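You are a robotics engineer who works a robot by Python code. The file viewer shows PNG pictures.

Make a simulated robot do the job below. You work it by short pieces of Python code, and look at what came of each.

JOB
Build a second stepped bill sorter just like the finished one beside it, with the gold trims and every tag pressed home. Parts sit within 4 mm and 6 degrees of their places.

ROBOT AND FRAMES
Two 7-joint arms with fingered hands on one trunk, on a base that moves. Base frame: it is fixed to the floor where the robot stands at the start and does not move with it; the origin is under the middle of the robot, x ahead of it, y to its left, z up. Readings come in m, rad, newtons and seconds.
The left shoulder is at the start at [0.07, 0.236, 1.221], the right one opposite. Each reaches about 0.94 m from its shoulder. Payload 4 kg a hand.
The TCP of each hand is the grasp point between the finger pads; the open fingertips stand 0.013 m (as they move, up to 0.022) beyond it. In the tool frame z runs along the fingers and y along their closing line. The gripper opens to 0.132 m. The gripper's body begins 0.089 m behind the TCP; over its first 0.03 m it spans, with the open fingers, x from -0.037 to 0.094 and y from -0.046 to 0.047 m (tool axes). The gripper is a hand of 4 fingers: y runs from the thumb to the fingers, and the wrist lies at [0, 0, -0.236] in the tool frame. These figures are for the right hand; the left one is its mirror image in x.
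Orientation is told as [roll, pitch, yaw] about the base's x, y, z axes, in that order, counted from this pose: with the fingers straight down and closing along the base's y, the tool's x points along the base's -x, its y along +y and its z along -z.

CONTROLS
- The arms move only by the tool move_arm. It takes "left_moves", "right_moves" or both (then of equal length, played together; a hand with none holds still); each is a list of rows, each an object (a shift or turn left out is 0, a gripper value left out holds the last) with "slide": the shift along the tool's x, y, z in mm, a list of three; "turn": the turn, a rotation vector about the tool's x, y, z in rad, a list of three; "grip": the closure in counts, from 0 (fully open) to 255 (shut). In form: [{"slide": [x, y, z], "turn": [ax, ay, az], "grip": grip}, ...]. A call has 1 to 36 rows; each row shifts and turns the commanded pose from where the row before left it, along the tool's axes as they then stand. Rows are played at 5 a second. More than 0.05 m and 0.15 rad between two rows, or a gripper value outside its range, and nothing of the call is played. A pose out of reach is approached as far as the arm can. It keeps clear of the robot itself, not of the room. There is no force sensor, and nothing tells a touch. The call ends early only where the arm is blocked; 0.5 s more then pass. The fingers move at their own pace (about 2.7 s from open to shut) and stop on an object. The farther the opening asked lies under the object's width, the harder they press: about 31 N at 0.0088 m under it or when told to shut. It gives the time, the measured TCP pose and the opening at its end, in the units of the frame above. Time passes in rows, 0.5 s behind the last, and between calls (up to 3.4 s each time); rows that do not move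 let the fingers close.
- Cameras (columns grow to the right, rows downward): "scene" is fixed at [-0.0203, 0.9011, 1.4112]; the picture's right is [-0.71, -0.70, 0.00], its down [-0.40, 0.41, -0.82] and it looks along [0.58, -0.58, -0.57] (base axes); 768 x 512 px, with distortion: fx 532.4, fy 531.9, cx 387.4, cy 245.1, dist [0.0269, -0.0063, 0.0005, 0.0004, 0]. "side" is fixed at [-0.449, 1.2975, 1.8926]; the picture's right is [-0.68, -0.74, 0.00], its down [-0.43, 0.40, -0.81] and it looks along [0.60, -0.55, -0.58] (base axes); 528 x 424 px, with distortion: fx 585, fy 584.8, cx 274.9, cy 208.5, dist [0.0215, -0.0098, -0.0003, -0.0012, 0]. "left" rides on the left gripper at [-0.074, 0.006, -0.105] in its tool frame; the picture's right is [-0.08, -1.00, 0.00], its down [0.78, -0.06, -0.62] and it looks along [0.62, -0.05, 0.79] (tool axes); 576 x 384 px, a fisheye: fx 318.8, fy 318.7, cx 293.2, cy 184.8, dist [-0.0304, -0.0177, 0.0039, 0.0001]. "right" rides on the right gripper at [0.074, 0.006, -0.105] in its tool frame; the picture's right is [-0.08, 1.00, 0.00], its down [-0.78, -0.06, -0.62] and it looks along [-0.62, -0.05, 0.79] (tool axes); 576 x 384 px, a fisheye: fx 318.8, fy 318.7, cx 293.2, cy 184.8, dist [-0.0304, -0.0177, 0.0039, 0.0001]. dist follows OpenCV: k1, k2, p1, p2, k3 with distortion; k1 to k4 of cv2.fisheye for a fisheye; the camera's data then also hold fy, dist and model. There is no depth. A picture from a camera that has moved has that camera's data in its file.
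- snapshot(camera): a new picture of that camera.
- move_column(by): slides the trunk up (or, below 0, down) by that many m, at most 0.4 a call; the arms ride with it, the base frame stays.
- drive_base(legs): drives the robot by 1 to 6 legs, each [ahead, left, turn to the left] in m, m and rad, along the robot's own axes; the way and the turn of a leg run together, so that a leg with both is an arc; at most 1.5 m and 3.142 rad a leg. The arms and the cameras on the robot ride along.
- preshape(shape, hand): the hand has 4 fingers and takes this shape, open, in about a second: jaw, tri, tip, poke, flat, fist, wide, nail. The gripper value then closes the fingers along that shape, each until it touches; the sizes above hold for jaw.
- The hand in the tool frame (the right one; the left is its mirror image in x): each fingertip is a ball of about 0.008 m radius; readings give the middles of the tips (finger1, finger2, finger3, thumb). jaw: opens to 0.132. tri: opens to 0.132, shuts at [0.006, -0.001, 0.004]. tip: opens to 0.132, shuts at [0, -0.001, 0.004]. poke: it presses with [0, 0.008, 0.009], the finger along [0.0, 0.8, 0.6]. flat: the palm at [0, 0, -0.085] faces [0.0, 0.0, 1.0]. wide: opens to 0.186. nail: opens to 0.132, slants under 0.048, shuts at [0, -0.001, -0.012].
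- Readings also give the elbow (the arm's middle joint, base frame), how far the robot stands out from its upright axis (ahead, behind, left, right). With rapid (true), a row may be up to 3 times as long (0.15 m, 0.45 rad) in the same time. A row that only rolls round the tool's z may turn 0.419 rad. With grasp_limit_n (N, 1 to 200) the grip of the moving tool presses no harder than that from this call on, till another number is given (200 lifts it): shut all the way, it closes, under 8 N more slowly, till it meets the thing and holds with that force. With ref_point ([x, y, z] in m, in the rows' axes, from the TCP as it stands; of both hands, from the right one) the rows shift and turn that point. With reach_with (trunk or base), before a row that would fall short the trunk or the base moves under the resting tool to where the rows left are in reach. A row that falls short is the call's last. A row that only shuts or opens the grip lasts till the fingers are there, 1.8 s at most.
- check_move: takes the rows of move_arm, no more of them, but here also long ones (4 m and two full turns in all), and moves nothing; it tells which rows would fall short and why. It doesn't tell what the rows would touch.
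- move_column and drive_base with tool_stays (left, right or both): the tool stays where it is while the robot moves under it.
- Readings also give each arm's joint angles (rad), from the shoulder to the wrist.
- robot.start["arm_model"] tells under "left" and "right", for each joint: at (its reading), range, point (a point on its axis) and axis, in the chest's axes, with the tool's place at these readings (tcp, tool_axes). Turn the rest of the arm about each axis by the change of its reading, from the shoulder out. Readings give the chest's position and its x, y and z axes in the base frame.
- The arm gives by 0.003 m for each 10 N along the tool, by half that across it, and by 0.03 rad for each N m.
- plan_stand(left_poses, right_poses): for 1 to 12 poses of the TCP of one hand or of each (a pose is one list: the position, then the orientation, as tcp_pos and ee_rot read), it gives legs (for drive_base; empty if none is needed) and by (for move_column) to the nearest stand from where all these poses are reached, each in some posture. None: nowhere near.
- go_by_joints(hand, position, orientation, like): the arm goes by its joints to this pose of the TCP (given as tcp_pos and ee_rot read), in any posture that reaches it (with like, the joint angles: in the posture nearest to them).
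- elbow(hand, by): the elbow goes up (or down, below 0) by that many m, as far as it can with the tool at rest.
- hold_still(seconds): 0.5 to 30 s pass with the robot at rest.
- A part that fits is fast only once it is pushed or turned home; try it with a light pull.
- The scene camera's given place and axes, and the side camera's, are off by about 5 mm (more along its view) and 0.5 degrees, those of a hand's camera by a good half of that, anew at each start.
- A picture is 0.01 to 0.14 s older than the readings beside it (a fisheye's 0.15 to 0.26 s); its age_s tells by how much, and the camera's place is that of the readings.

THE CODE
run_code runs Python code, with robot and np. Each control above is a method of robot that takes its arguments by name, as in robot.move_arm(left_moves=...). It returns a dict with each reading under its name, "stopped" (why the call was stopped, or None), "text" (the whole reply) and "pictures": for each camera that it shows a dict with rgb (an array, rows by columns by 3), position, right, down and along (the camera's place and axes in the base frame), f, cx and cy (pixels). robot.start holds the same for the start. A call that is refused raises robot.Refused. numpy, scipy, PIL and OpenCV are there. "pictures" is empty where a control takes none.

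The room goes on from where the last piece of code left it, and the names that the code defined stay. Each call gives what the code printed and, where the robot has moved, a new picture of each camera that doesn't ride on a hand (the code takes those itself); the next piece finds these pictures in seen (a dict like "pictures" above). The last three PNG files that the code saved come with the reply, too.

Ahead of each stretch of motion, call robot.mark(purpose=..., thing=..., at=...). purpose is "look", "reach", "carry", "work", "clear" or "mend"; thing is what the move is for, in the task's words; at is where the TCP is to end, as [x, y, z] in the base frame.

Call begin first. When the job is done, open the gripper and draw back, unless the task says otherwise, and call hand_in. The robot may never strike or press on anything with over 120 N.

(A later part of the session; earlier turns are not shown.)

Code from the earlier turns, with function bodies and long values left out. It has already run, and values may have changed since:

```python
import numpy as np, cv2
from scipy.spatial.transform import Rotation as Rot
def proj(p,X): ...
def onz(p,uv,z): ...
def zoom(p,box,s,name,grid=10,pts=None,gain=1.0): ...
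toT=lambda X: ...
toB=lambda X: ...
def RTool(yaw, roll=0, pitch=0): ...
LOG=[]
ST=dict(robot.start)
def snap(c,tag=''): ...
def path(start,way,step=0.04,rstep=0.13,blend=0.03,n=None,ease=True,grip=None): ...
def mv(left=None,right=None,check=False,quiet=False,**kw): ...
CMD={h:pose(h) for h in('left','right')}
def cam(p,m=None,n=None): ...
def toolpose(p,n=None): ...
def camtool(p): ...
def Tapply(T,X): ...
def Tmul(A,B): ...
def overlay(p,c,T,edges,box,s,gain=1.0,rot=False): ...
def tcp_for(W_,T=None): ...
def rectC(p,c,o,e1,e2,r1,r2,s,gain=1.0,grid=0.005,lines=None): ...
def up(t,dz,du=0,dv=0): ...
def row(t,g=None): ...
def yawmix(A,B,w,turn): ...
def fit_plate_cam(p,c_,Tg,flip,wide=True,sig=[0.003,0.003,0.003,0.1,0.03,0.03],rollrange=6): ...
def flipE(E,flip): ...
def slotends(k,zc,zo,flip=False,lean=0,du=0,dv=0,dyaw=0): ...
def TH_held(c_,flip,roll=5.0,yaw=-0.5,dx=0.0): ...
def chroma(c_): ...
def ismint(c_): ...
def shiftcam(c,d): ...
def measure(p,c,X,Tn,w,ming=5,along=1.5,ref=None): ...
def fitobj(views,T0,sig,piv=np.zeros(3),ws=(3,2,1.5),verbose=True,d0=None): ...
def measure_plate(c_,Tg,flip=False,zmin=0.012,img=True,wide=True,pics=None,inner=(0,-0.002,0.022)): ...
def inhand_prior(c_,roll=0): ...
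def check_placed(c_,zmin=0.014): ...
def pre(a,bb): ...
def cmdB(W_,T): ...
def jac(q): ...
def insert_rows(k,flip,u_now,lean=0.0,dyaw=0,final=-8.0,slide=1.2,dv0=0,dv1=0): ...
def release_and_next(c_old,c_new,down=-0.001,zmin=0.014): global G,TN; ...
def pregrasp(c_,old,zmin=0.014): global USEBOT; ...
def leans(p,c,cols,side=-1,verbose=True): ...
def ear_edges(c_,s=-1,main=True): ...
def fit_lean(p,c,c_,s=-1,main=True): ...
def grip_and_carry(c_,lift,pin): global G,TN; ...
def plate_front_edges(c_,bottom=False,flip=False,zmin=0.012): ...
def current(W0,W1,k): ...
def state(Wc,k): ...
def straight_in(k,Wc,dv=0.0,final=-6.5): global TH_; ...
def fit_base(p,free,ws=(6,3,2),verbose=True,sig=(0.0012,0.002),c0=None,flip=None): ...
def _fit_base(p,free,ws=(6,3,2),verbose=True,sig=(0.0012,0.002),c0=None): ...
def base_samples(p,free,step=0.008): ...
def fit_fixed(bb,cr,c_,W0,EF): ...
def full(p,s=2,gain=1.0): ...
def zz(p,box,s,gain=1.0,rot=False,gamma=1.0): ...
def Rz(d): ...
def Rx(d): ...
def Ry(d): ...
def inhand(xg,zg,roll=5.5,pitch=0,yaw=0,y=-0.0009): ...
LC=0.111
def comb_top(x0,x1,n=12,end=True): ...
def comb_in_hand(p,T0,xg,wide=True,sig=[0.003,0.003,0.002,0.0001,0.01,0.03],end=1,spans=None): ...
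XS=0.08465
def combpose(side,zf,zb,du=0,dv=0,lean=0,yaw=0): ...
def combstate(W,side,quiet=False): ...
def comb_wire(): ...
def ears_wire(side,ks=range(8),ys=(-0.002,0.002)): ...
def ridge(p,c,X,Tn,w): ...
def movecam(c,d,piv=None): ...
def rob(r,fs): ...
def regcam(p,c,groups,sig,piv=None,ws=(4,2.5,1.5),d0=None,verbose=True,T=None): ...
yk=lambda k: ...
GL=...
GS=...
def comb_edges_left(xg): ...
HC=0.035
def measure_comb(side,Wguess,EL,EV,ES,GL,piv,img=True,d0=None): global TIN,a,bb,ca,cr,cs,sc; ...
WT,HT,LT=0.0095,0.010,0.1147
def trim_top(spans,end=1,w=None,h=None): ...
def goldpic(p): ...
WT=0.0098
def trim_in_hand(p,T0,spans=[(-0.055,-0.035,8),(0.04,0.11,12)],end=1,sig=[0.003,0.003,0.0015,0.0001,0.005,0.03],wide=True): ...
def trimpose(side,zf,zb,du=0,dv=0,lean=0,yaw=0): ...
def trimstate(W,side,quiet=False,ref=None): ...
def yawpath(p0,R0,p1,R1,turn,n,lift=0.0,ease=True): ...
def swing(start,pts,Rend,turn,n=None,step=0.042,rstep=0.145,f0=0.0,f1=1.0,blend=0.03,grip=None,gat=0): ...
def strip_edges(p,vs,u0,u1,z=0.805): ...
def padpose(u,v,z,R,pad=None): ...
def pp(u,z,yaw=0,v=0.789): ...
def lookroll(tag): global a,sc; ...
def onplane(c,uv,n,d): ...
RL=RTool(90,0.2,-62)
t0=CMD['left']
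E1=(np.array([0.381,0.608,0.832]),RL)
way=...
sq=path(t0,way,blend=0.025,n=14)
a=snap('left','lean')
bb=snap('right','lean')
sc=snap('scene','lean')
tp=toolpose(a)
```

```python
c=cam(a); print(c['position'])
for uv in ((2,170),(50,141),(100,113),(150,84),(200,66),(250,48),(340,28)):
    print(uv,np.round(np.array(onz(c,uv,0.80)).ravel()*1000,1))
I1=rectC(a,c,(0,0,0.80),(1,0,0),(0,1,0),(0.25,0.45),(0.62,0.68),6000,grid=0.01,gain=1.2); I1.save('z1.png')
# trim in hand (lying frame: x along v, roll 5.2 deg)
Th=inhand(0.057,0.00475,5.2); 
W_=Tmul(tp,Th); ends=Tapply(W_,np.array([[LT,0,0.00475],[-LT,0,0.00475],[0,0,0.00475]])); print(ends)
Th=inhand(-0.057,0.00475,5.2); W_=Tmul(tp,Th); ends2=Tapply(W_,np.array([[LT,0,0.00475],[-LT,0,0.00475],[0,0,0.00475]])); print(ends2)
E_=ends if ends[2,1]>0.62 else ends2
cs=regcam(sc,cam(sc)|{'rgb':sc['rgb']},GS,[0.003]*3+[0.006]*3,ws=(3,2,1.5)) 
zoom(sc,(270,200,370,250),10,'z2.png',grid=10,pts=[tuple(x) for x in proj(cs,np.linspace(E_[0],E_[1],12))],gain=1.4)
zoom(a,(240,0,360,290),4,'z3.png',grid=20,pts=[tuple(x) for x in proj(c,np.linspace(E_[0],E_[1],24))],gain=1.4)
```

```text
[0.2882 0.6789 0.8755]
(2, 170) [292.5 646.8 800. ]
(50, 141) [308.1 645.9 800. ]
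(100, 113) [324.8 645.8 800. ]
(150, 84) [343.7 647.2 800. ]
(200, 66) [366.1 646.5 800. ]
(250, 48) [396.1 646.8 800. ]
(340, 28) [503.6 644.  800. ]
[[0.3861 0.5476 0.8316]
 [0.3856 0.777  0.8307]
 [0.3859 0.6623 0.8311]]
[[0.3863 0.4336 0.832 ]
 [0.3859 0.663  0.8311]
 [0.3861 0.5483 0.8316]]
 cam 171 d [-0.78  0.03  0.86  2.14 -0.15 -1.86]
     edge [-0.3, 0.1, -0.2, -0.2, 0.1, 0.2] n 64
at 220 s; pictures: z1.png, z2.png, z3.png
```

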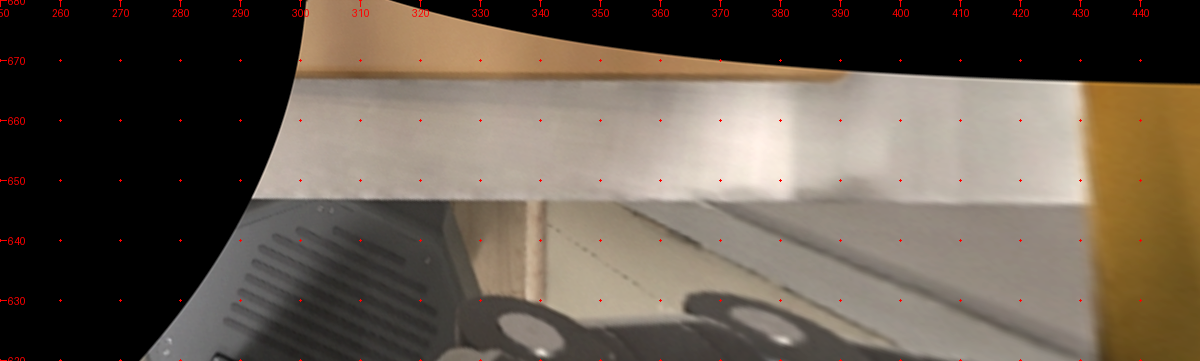

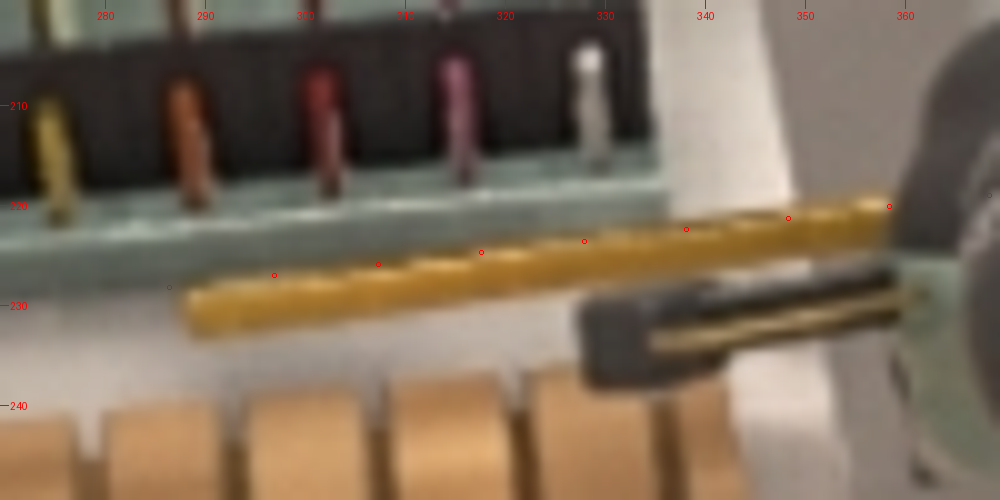

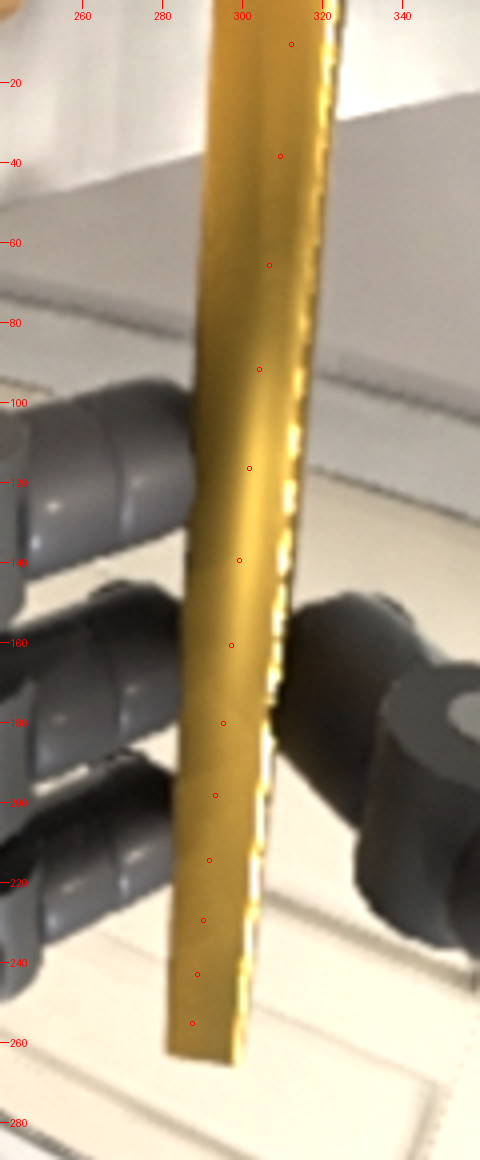

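```python
ct=camtool(a); print('front end in tool',onplane(ct,(289.5,264),[0,0,1.],-0.0003))
t0=CMD['left']
E2=(np.array([0.3812,0.6125,0.8082]),RTool(90,1.0,-60.5))
seq=[row((t0[0]+[0,0.002,-0.005],t0[1])),row(up(E2,0.010)),row(up(E2,0.003)),row(E2)]
r=mv(left=seq)
a=snap('left','down'); bb=snap('right','down'); sc=snap('scene','down'); tp=toolpose(a); print(tp[0])
zz(a,(0,0,576,384),2).save('z1.png'); zz(bb,(400,0,576,200),5,rot=True).save('z2.png'); zz(sc,(270,200,400,270),8,gain=1.4).save('z3.png')
```

```text
front end in tool [ 0.0589 -0.0021 -0.0003]
left T [0.3805 0.6108 0.8066] rpyT [-60.68  -0.46  91.21] gap 0.0067 q [0.99, 1.351, -2.149, 2.032, 0.26, 0.239, -2.416] elb [-0.05  0.58  1.2 ]
   err mm [-0.7 -1.7 -1.6] deg [-0.03 -0.17  0.34] rows 4 t 222.0
[0.3799 0.6111 0.8081]
at 222 s; pictures: scene, side, z1.png, z2.png, z3.png
```

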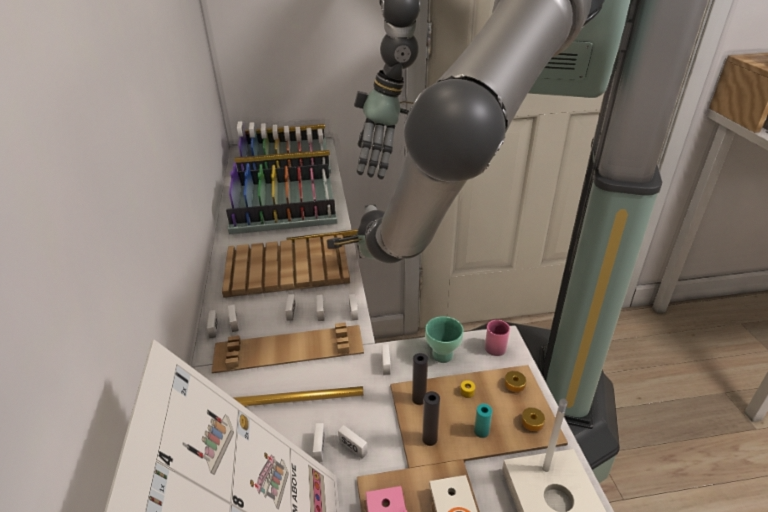

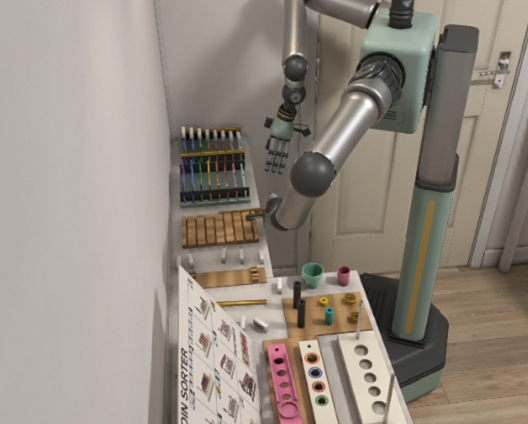

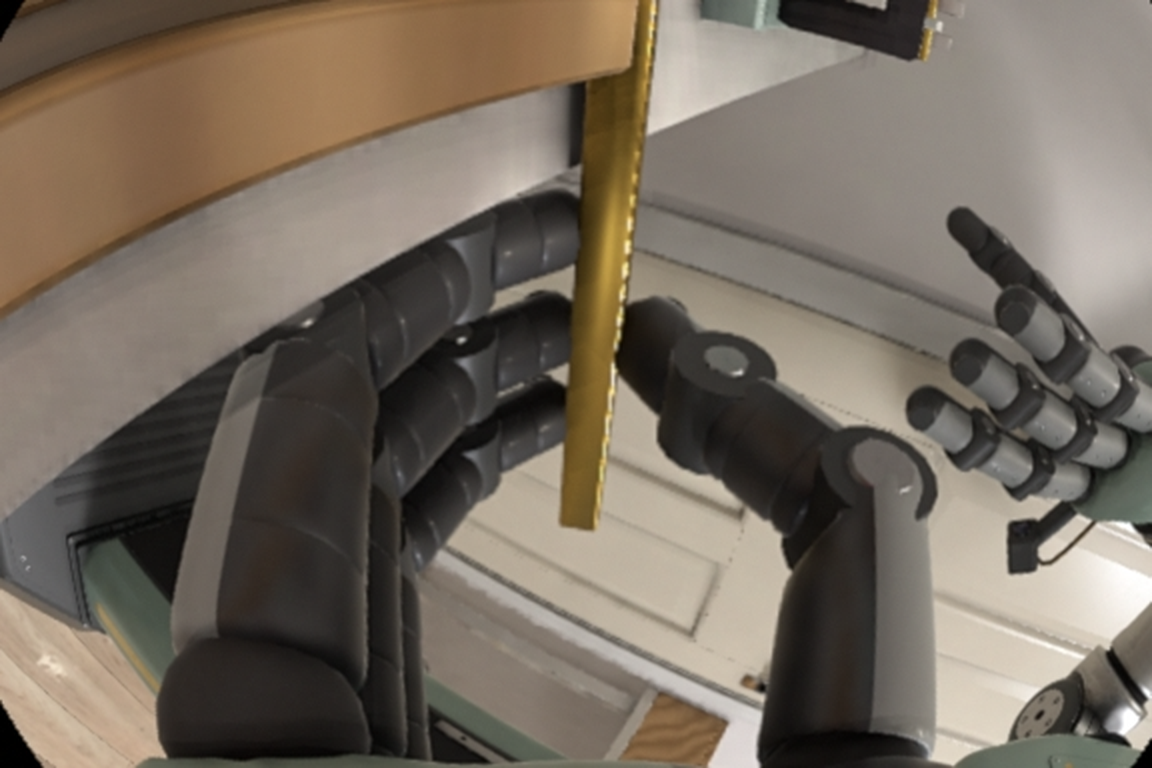

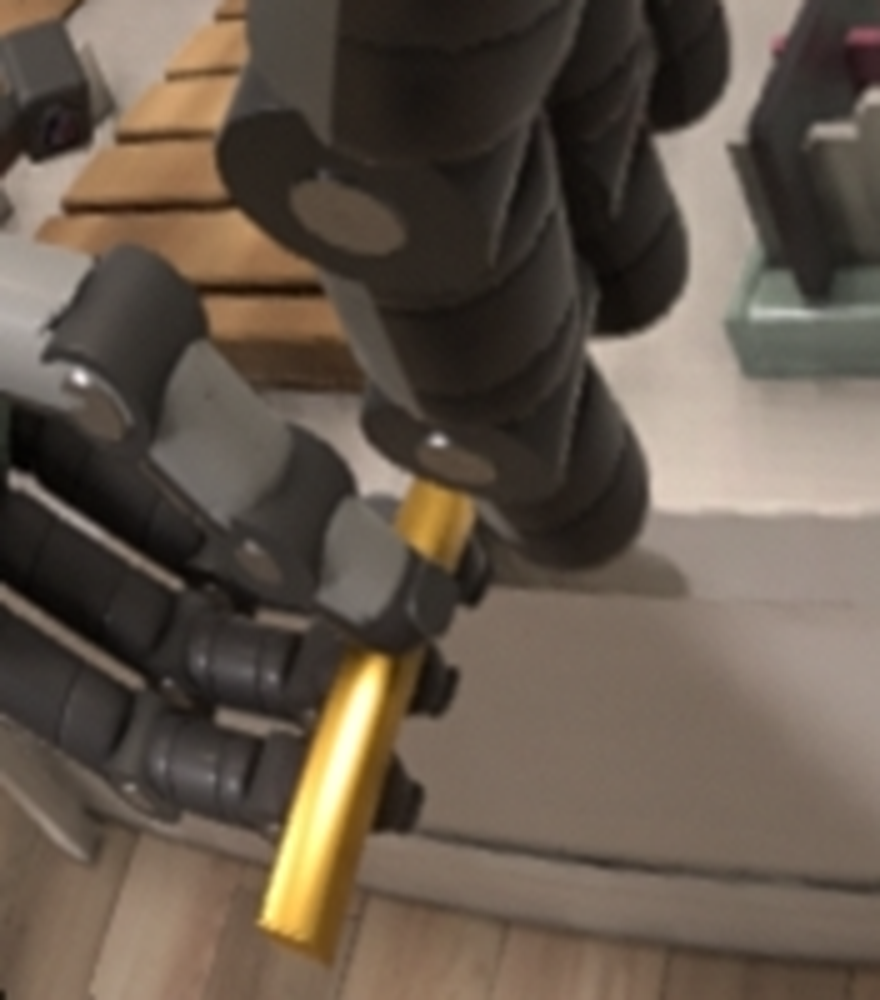

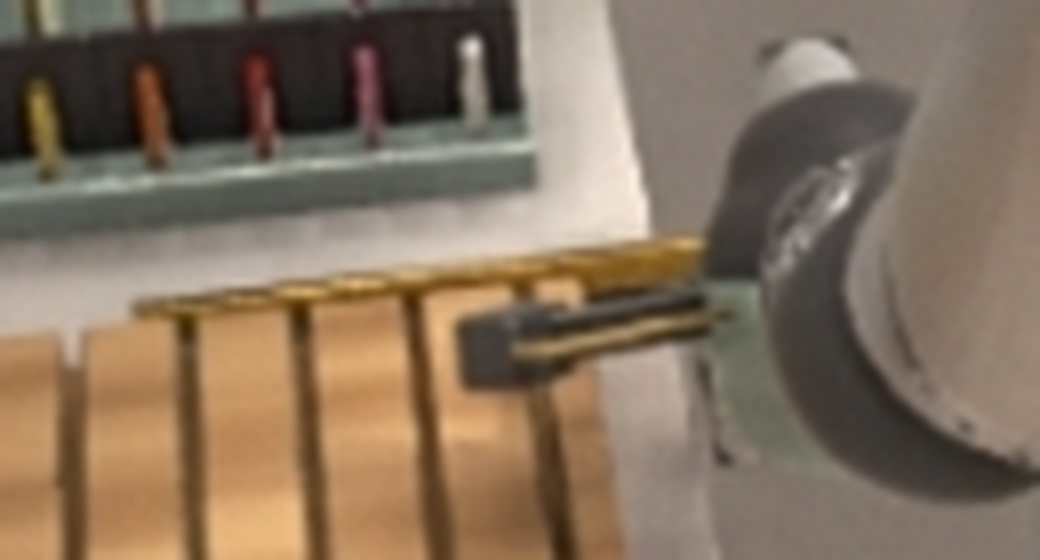

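```python
t0=CMD['left']
E3=up(t0,-0.0007)
r=mv(left=[row(E3),row(E3,207)]); print(ST['left_fingertips'])
```

```text
left T [0.3804 0.611  0.8058] rpyT [-60.68  -0.46  91.21] gap 0.0242 q [0.986, 1.349, -2.149, 2.028, 0.262, 0.239, -2.414] elb [-0.05  0.58  1.2 ]
   err mm [-0.8 -1.5 -1.7] deg [-0.03 -0.17  0.34] rows 2 t 223.8
[[-0.0228, 0.0201, 0.0048], [0.0006, 0.0204, 0.0047], [0.0224, 0.02, 0.0057], [0.0003, -0.0214, 0.0037]]
at 224 s; pictures: scene, side
```

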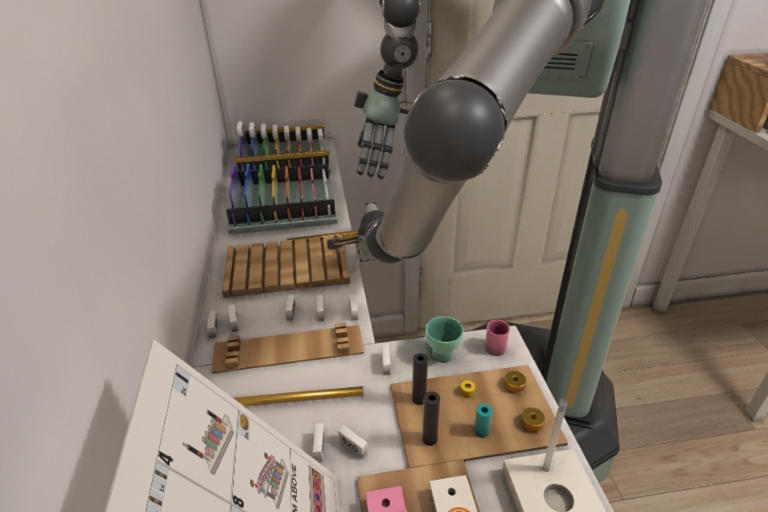

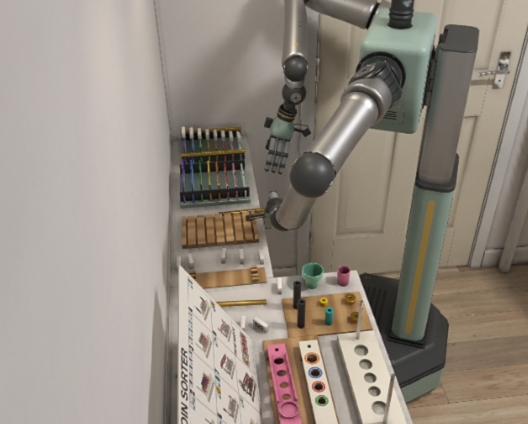

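```python
a=snap('left','rel'); bb=snap('right','rel'); sc=snap('scene','rel'); tp=toolpose(a); print(tp[0]); aR=a
zz(a,(200,0,400,300),4).save('z1.png'); zz(bb,(440,0,576,150),7,rot=True,gain=1.2).save('z2.png'); zz(sc,(270,200,400,270),8,gain=1.4).save('z3.png')
```

```text
[0.3799 0.6102 0.8061]
at 224 s; pictures: z1.png, z2.png, z3.png
```

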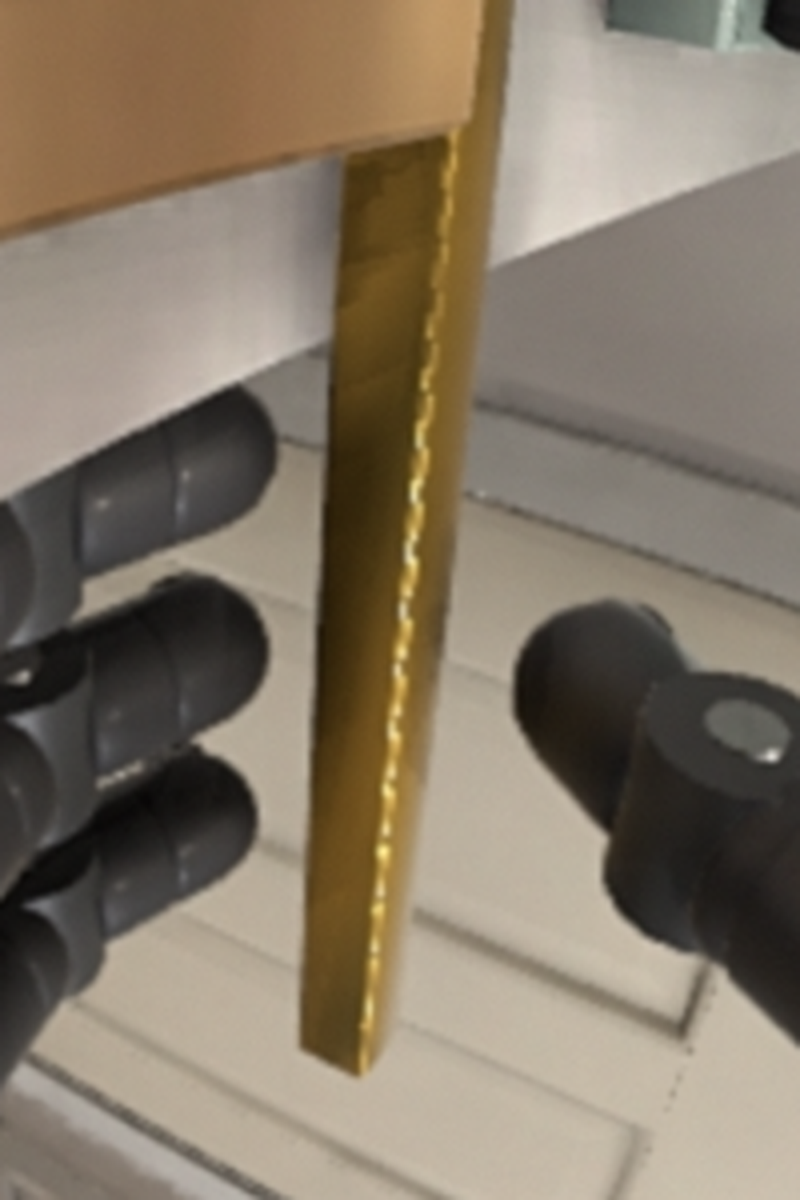

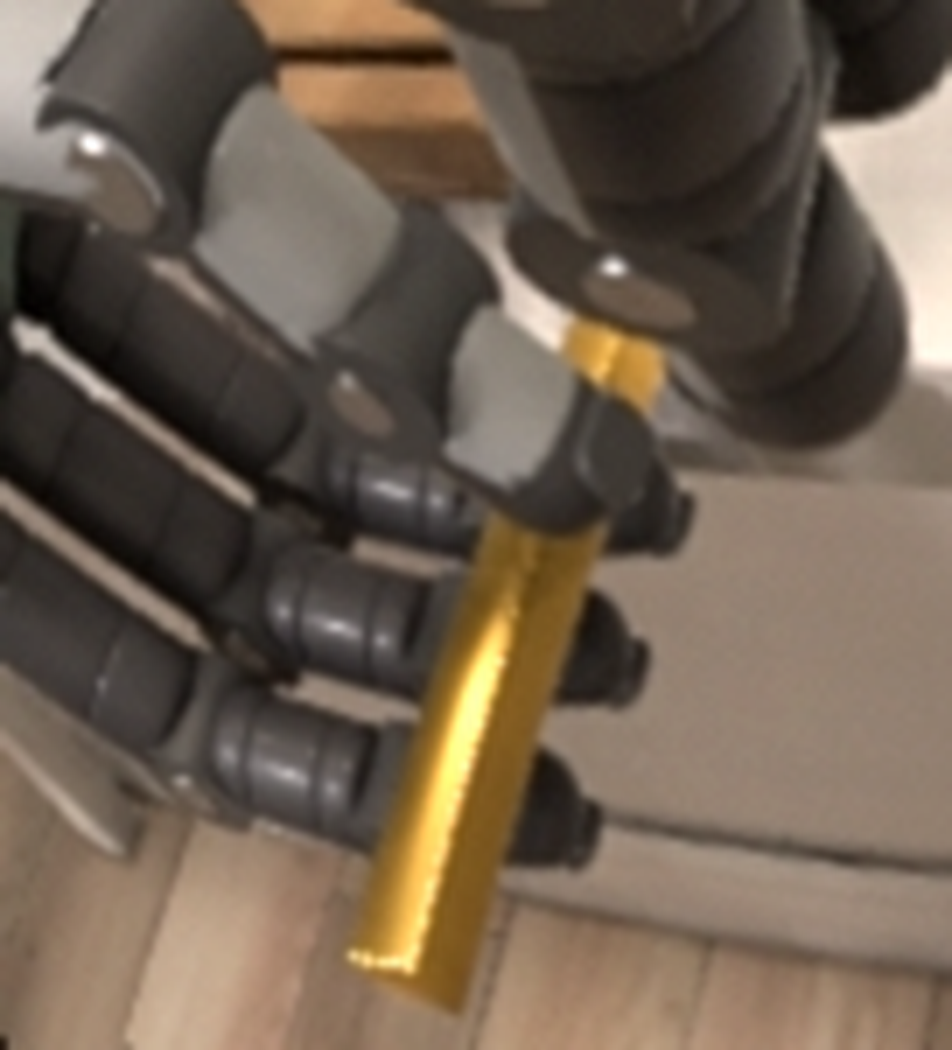

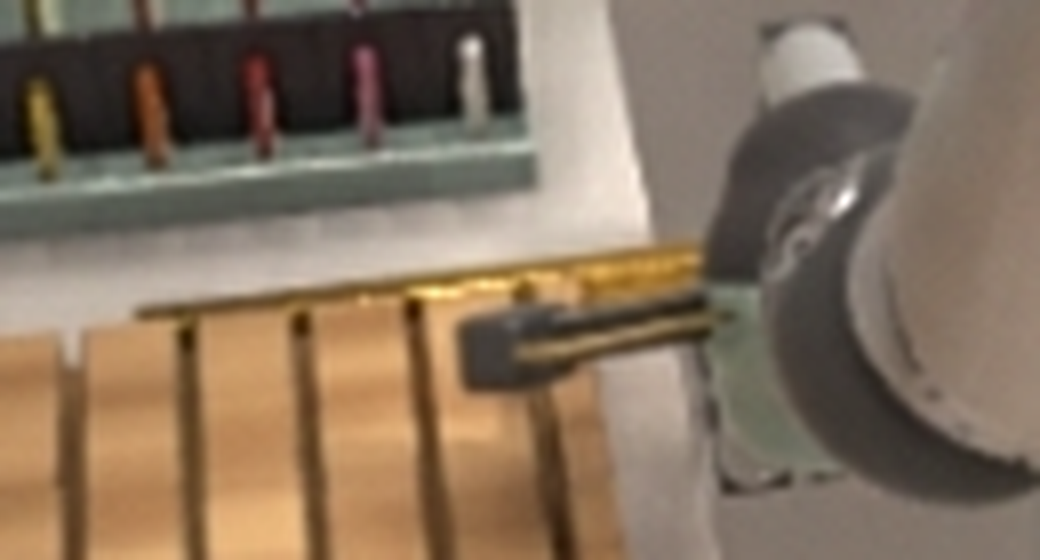

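```python
c=cam(a)
f=lambda x,y:(200+x/4-0.5,y/4-0.5)
for nm,pts,z in (('bottom L',[(345,160),(332,345),(303,1045)],0.80),('top L',[(453,140),(415,500),(362,1072)],0.8095),('top R',[(512,10),(490,270),(400,1020)],0.8095)):
    print(nm,[np.round(np.array(onz(c,f(*q),z)).ravel()*1000,1).tolist() for q in pts])
print(tp[0],CMD['left'][0])
```

```text
bottom L [[376.3, 661.9, 800.0], [376.4, 645.4, 800.0], [380.0, 550.5, 800.0]]
top L [[376.1, 665.2, 809.5], [376.1, 633.5, 809.5], [378.9, 552.7, 809.5]]
top R [[384.5, 675.9, 809.5], [386.2, 652.3, 809.5], [388.8, 553.3, 809.5]]
[0.3799 0.6102 0.8061] [0.3812 0.6125 0.8075]
at 224 s; pictures: none, as the robot has not moved
```

```python
t0=CMD['left']; PV=np.array([0,-0.0009,0.0045])
R1=Rz(1.8)@RTool(90,0.25,4.5)
c0=t0[0]+t0[1]@PV; c1=np.array([0.3829,0.612,0.8072])
sq=path((c0,t0[1]),[(c1,R1)],n=10)
sq=[[p_-R_@PV,R_,None] for p_,R_,_ in sq]
print(c0,c1)
robot.mark(purpose='reach',thing='gold trim',at=list(toB(sq[-1][0])))
r=mv(left=sq); print(ST['left_fingertips'])
```

```text
[0.3856 0.6126 0.8061] [0.3829 0.612  0.8072]
left T [0.3823 0.6107 0.8108] rpyT [ 4.24  0.06 91.89] gap 0.0238 q [1.484, 0.684, -2.014, 2.145, -1.25, -0.3, -1.234] elb [0.16 0.71 1.24]
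   err mm [-0.  -1.2 -1. ] deg [-0.3  -0.27  0.11] rows 10 t 226.3
[[-0.0228, 0.0201, 0.0048], [0.0006, 0.0204, 0.0047], [0.0236, 0.0207, 0.0046], [0.0003, -0.0214, 0.0037]]
at 226 s; pictures: scene, side
```

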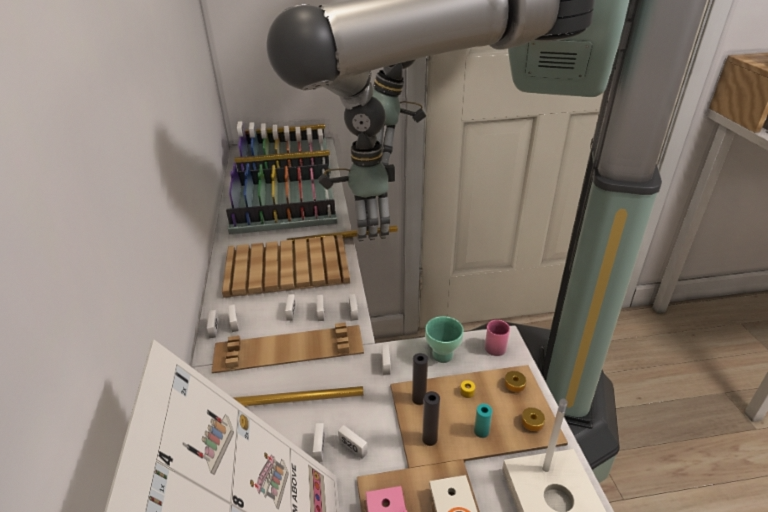

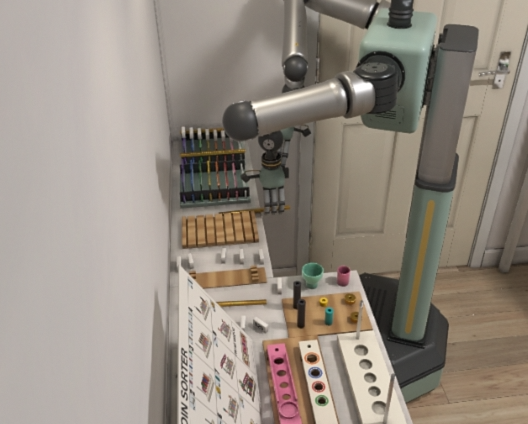

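```python
a=snap('left','upr'); bb=snap('right','upr'); sc=snap('scene','upr'); tp=toolpose(a); print(tp[0]); tips=Tapply(tp,np.array(ST['left_fingertips'])); print(tips)
for v,e in zip((0.56,0.61,0.655,0.67),strip_edges(a,(0.56,0.61,0.655,0.67),0.365,0.40,z=0.809)): print(v,e)
zoom(a,(200,0,400,300),4,'z1.png',grid=20,pts=[tuple(x) for x in proj(cam(a),tips)]); zz(bb,(400,0,576,200),5,rot=True,gain=1.2).save('z2.png'); zz(sc,(270,130,440,270),6,gain=1.4).save('z3.png')
```

```text
[0.3831 0.6108 0.8113]
[[0.3621 0.633  0.808 ]
 [0.3625 0.6096 0.8081]
 [0.3629 0.5866 0.8083]
 [0.4042 0.6111 0.8061]]
0.56 [378.0, 389.1]
0.61 [376.2, 377.8, 380.2, 387.7]
0.655 [376.1, 386.4]
0.67 [375.6, 386.0]
at 226 s; pictures: z1.png, z2.png, z3.png
```

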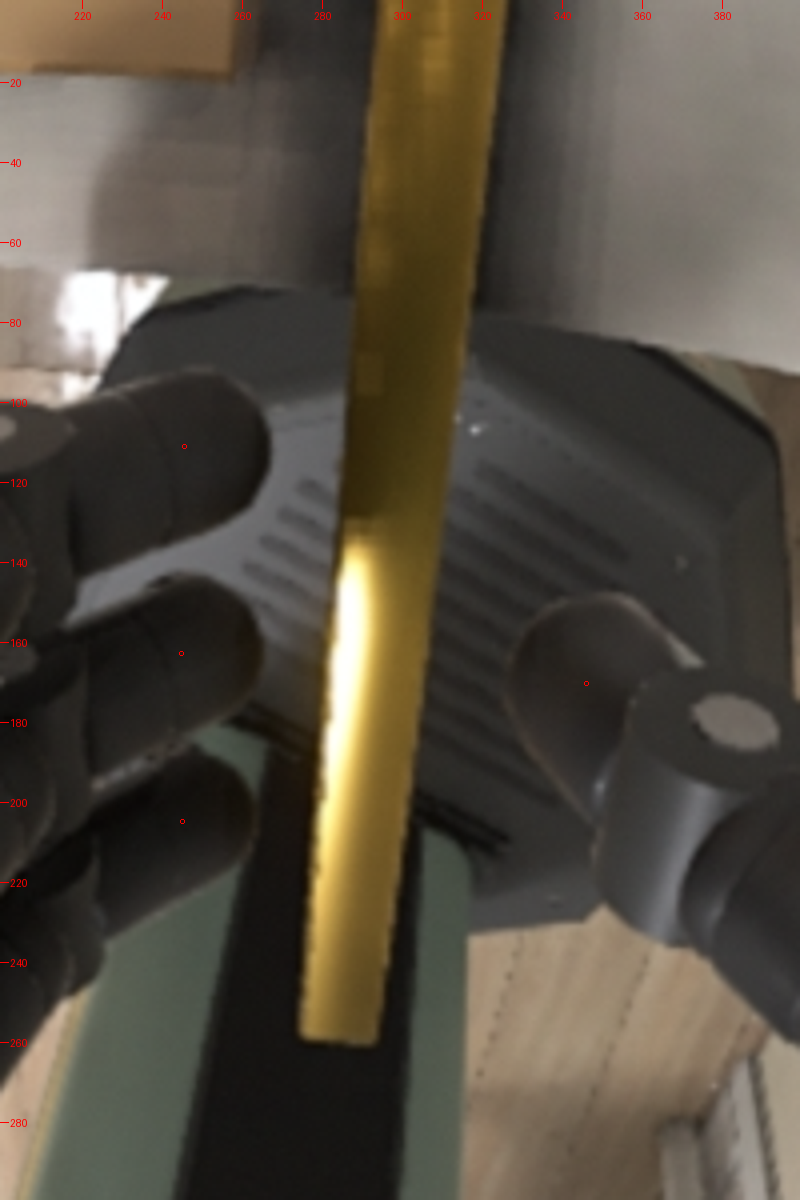

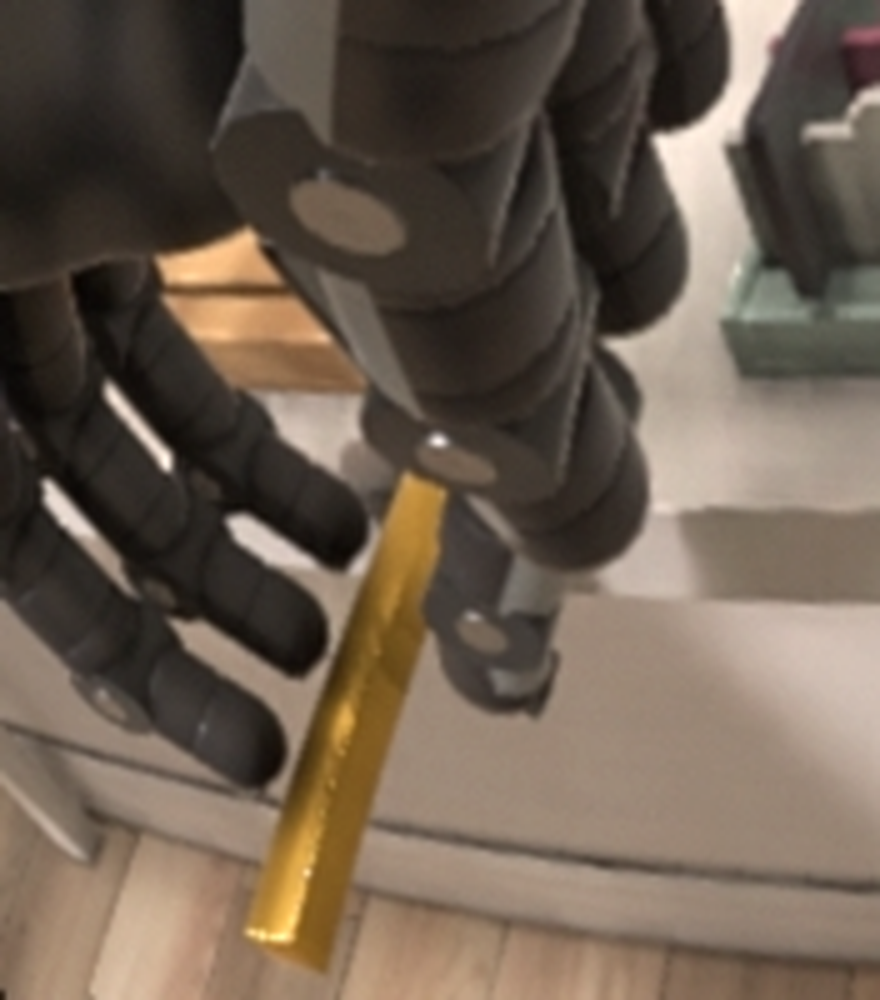

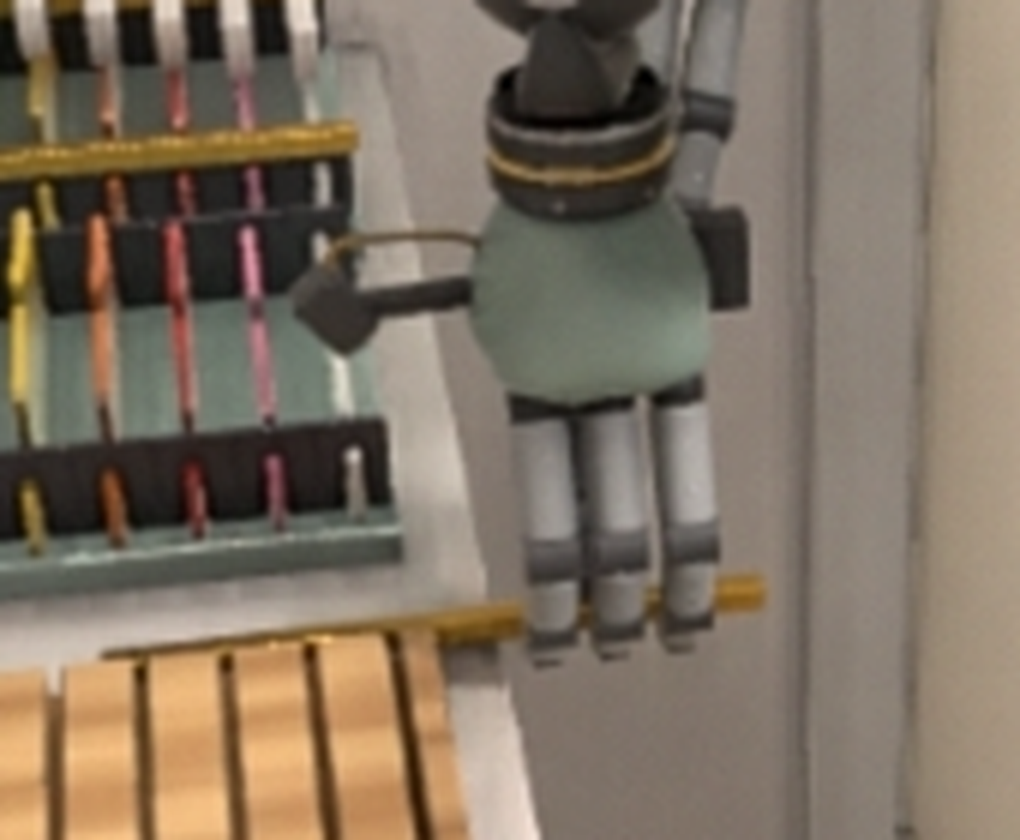

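```python
t0=CMD['left']; G3=up(t0,-0.0012,-0.0004,0)
r=mv(left=[row(G3),row(G3,255)],grasp_limit_n=22); print(ST['left_fingertips'])
for p_ in LOG:
    s_=p_.get('st',{})
    if 'left_elbow' in s_ and p_['cam']=='left' and 90<p_['id']<135: print(p_['id'],p_['tag'],np.round(toT(np.array(s_['left_tcp_pos'])),3),np.round(toT(np.array(s_['left_elbow'])),2),s_['left_joint angles'])
print(WT,HT,LT,LC,HC,XS)
```

```text
left T [0.382  0.6098 0.8099] rpyT [ 4.13  0.06 91.84] gap 0.0054 q [1.48, 0.684, -2.016, 2.143, -1.246, -0.304, -1.237] elb [0.17 0.71 1.24]
   err mm [ 0.1 -2.2 -0.7] deg [-0.29 -0.38  0.06] rows 2 t 227.7
[[-0.0232, 0.0107, 0.0053], [0.0007, 0.0111, 0.0041], [0.0231, 0.0115, 0.0047], [0.0, -0.0115, 0.0026]]
92 white hover [0.489 0.688 0.856] [0.22 0.71 1.28] [1.649, 0.536, -1.993, 1.831, -1.143, 0.026, 0.138]
94 white hover [0.488 0.688 0.847] [0.22 0.71 1.27] [1.634, 0.517, -2.002, 1.81, -1.145, 0.021, 0.127]
96 over comb A [0.095 0.756 0.894] [-0.07  0.56  1.27] [2.007, 1.503, -2.238, 1.932, -1.415, -0.117, -2.278]
98 comb A pregrasp [0.099 0.756 0.839] [-0.06  0.58  1.27] [1.808, 1.44, -2.222, 1.873, -1.236, -0.154, -2.293]
100 comb A hover [0.449 0.76  0.883] [0.23 0.71 1.32] [1.778, 0.499, -2.121, 1.719, -1.203, 0.087, -1.517]
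103 comb [0.446 0.759 0.876] [0.22 0.71 1.32] [1.77, 0.499, -2.129, 1.737, -1.196, 0.052, -1.511]
106 comb [0.446 0.757 0.856] [0.23 0.71 1.3 ] [1.728, 0.49, -2.142, 1.71, -1.166, 0.021, -1.52]
109 comb [0.446 0.762 0.849] [0.24 0.71 1.3 ] [1.712, 0.483, -2.143, 1.655, -1.161, 0.073, -1.567]
112 over trim 2 [-0.014  0.775  0.861] [-0.09  0.52  1.25] [1.993, 1.639, -2.267, 1.653, -1.333, -0.127, -2.726]
115 trim 2 pregrasp [-0.012  0.775  0.814] [-0.08  0.54  1.26] [1.873, 1.567, -2.347, 1.595, -1.124, -0.073, -2.726]
117 trim 2 pregrasp b [-0.012  0.776  0.813] [-0.08  0.54  1.26] [1.869, 1.567, -2.347, 1.595, -1.119, -0.08, -2.723]
118 trim 2 lifted [-0.015  0.776  0.833] [-0.09  0.53  1.26] [1.901, 1.602, -2.292, 1.618, -1.208, -0.101, -2.733]
119 trim hover [0.447 0.788 0.869] [0.21 0.71 1.29] [1.693, 0.564, -2.037, 1.599, -1.201, 0.091, -1.676]
123 over comb B [0.065 0.757 0.891] [-0.1   0.51  1.26] [1.698, 1.669, -1.894, 1.836, -1.332, 0.017, 0.595]
125 comb B pregrasp [0.065 0.757 0.836] [-0.09  0.52  1.26] [1.587, 1.618, -1.981, 1.777, -1.131, 0.0, 0.576]
126 comb B hover [0.62  0.756 0.879] [0.32 0.7  1.28] [1.618, 0.244, -1.918, 1.382, -1.143, 0.063, 1.581]
129 comb [0.615 0.756 0.876] [0.31 0.7  1.28] [1.611, 0.257, -1.918, 1.396, -1.14, 0.044, 1.599]
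132 comb [0.614 0.756 0.875] [0.31 0.7  1.27] [1.611, 0.257, -1.92, 1.401, -1.134, 0.033, 1.595]
0.0098 0.01 0.1147 0.111 0.035 0.08465
at 228 s; pictures: scene, side
```

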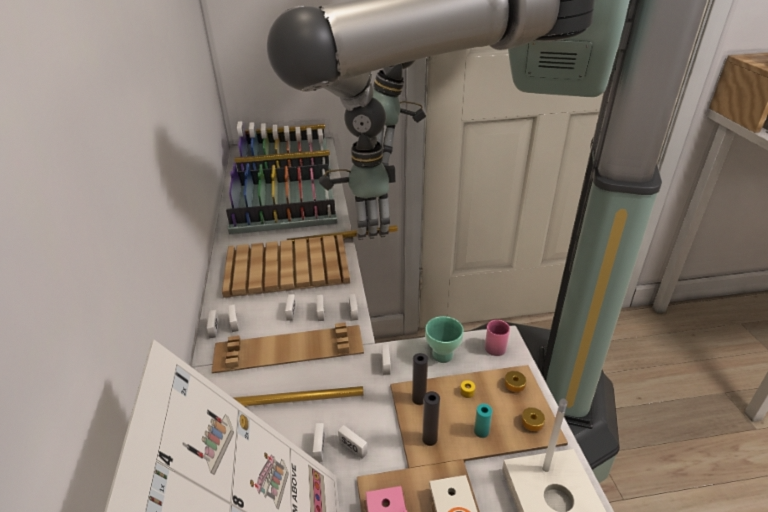

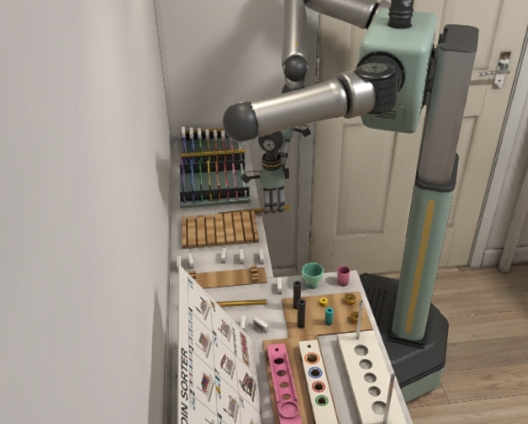

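```python
a=snap('left','trim2 held'); aG=a
T0=inhand(0.0560,0.006,5.0)
TH_,E=trim_in_hand(a,T0,spans=[(-0.006,0.022,10),(0.09,0.112,8)],end=1,sig=[0.003,0.003,0.0007,0.0001,0.004,0.03])
print(Tapply(TH_,np.array([[LT,0,0.01],[0.056,0,0.006],[-LT,0,0]]))*1000)
overlay(a,camtool(a),TH_,trim_top([(-0.01,LT,10)],1),(240,0,360,290),4,1.3).save('z1.png')
W_=Tmul(toolpose(a),TH_); print(Tapply(W_,np.array([[LT,0,0],[0,0,0],[-LT,0,0]])))
print(GL)
for k in ('aB','bbB'): print(k, globals()[k]['id'], globals()[k]['tag'])
zz(LOG[119],(0,0,576,384),2).save('z2.png')
```

```text
pic 181 res [-0.0, 0.1, 0.0, -0.1, 0.0] rms 0.24
 pinch [-61.8  -0.2  -7. ] rot [5.   2.9  0.02]
[[  52.8984   -0.3565   -3.1658]
 [  -5.9285   -0.5516   -2.1468]
 [-176.7135   -0.6283   -4.7872]]
[[0.3841 0.5576 0.8023]
 [0.3806 0.6721 0.8079]
 [0.3771 0.7867 0.8135]]
[([((-0.0963, np.float64(-0.008036447741062182), 0), (-0.0963, np.float64(0.007963552258937816), 0), 4), ((-0.0963, np.float64(0.020036447741062183), 0), (-0.0963, np.float64(0.03603644774106218), 0), 4), ((0.0963, np.float64(-0.008036447741062182), 0), (0.0963, np.float64(0.007963552258937816), 0), 4), ((0.0963, np.float64(0.020036447741062183), 0), (0.0963, np.float64(0.03603644774106218), 0), 4)], 'ridge', 0.4), ([((-0.07, np.float64(-0.03950934322318655), 0), (0.0, np.float64(-0.03950934322318655), 0), 8), ((-0.07, np.float64(-0.011436447741062183), 0), (0.0, np.float64(-0.011436447741062183), 0), 8), ((-0.07, np.float64(0.016636447741062182), 0), (0.0, np.float64(0.016636447741062182), 0), 8), ((0.02, np.float64(-0.03950934322318655), 0), (0.085, np.float64(-0.03950934322318655), 0), 8), ((0.0, np.float64(-0.011436447741062183), 0), (0.08, np.float64(-0.011436447741062183), 0), 8)], 'edge', 0.7)]
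aB 139 nail shape
bbB 138 nail shape
at 228 s; pictures: z1.png, z2.png
```

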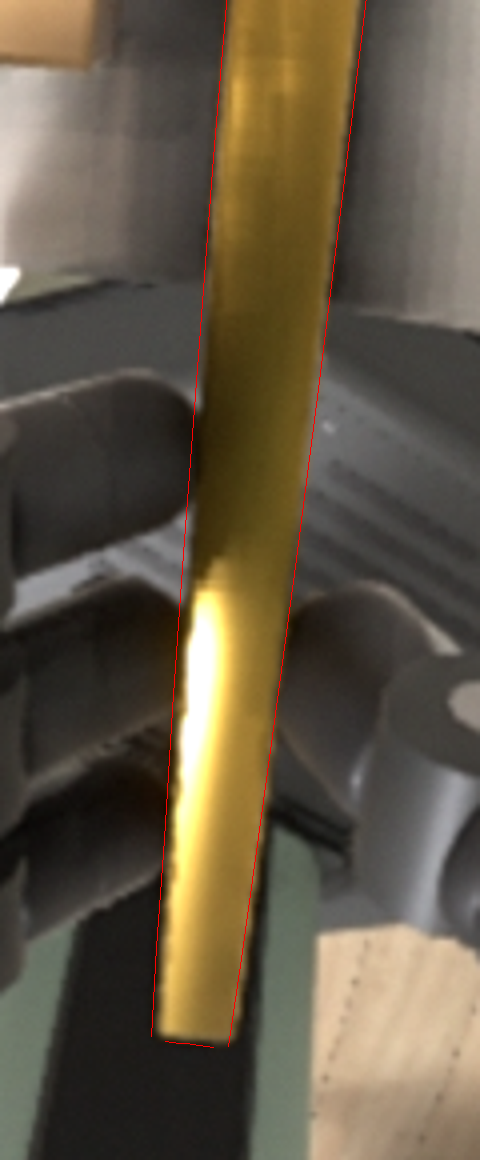

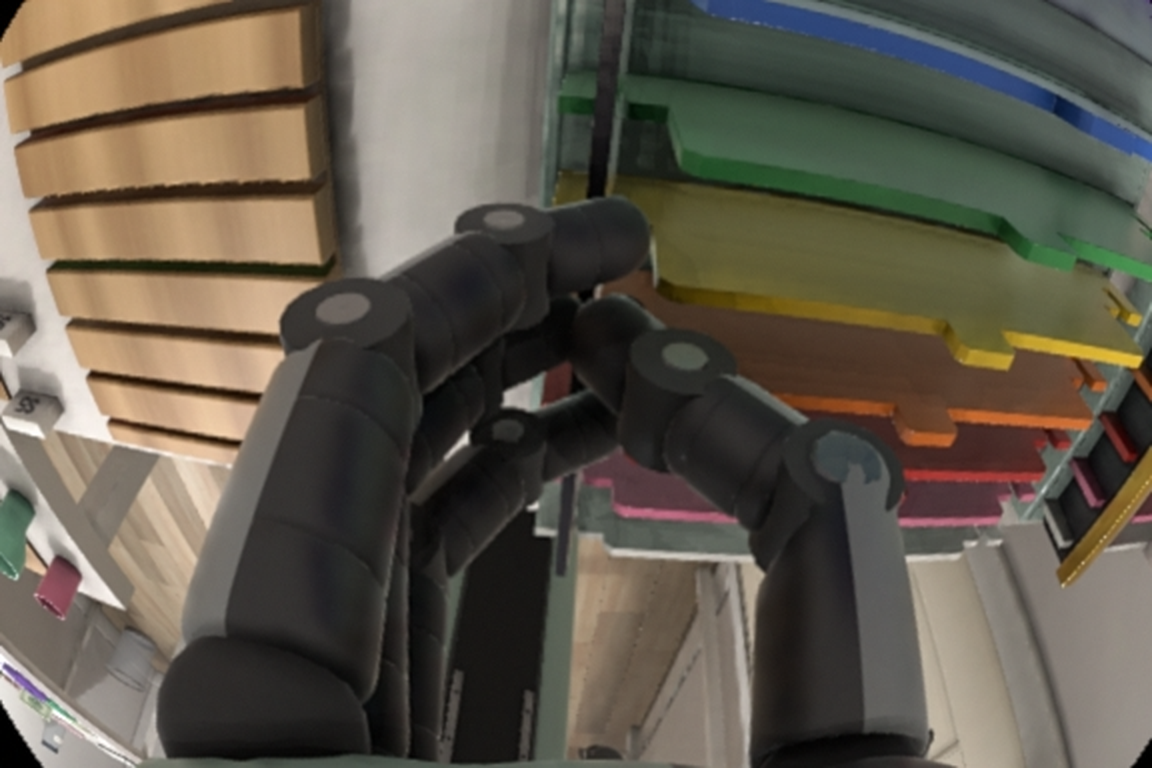

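```python
tp=toolpose(aG); c=cam(aG)
fe=np.array(onz(c,(288.5,259.0),0.8098)).ravel(); print('front',fe)
xg=LT-(tp[0][1]-fe[1]); print('xg',xg, 'tcp',tp[0])
zg=(tp[0][2]-0.0045)-0.800; print('zg',zg)
TH_=inhand(xg,zg,5.0,y=-0.0005)
overlay(aG,camtool(aG),TH_,trim_top([(-0.01,LT,10)],1,w=0.0095),(240,0,360,290),4,1.3).save('z1.png')
OFF90=np.array([0.0012,-0.0005,0])
def cmd_for(W_,off=OFF90):
    t=tcp_for(W_); return (t[0]-off,t[1])
Wh=trimpose(-1,5,17,dv=-1.0); Hh=cmd_for(Wh); print(Hh[0],np.round(np.degrees(Rot.from_matrix(Hh[1]@RTool(90).T).as_rotvec()),2))
t0=CMD['left']
way=[(t0[0]+[0.001,0.006,0.034],t0[1]),(np.array([0.392,0.695,0.886]),Hh[1]),(np.array([Hh[0][0]-0.001,Hh[0][1],0.889]),Hh[1]),Hh]
sq=path(t0,way,blend=0.018,step=0.032); print(len(sq)); print(np.array([s_[0] for s_ in sq]))
```

```text
front [0.3847 0.5559 0.8098]
xg 0.06061225216836372 tcp [0.3817 0.61   0.809 ]
zg 0.004546483090100528
[0.4469 0.7245 0.8661] [ 3.02  4.98 -0.48]
8
[[0.3824 0.6145 0.8251]
 [0.384  0.6271 0.8488]
 [0.387  0.6524 0.8631]
 [0.39   0.6783 0.877 ]
 [0.4018 0.6998 0.8862]
 [0.4271 0.7142 0.888 ]
 [0.4461 0.7244 0.8806]
 [0.4469 0.7245 0.8661]]
at 228 s; pictures: z1.png
```

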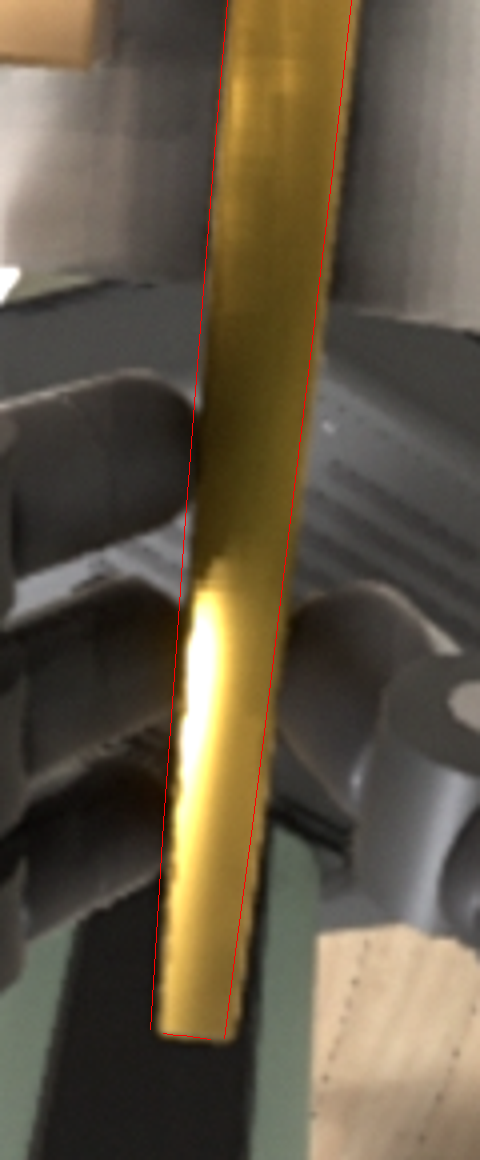

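```python
TH_=inhand(0.059,0.0058,5.0,y=-0.0009)
Wh=trimpose(-1,6,19,dv=-1.0); Hh=cmd_for(Wh); print(Hh[0])
t0=CMD['left']
way=[(t0[0]+[0.001,0.006,0.034],t0[1]),(np.array([0.392,0.695,0.886]),Hh[1]),(np.array([Hh[0][0]-0.001,Hh[0][1],0.891]),Hh[1]),Hh]
sq=path(t0,way,blend=0.016,n=10)
robot.mark(purpose='carry',thing='gold trim',at=list(toB(cmd_for(trimpose(-1,-6,-6))[0])))
r=mv(left=sq); print(ST['left_fingertips'])
```

```text
[0.4465 0.726  0.8687]
left T [0.4457 0.7252 0.8672] rpyT [ 4.98 -2.98 89.77] gap 0.0055 q [1.719, 0.529, -2.079, 1.836, -1.216, -0.028, -1.422] elb [0.22 0.71 1.3 ]
   err mm [-0.9 -0.9 -1.5] deg [-0.27 -0.01  0.38] rows 10 t 230.2
[[-0.0232, 0.0107, 0.0053], [0.0007, 0.0111, 0.0041], [0.0231, 0.0115, 0.0047], [0.0, -0.0115, 0.0026]]
at 230 s; pictures: scene, side
```

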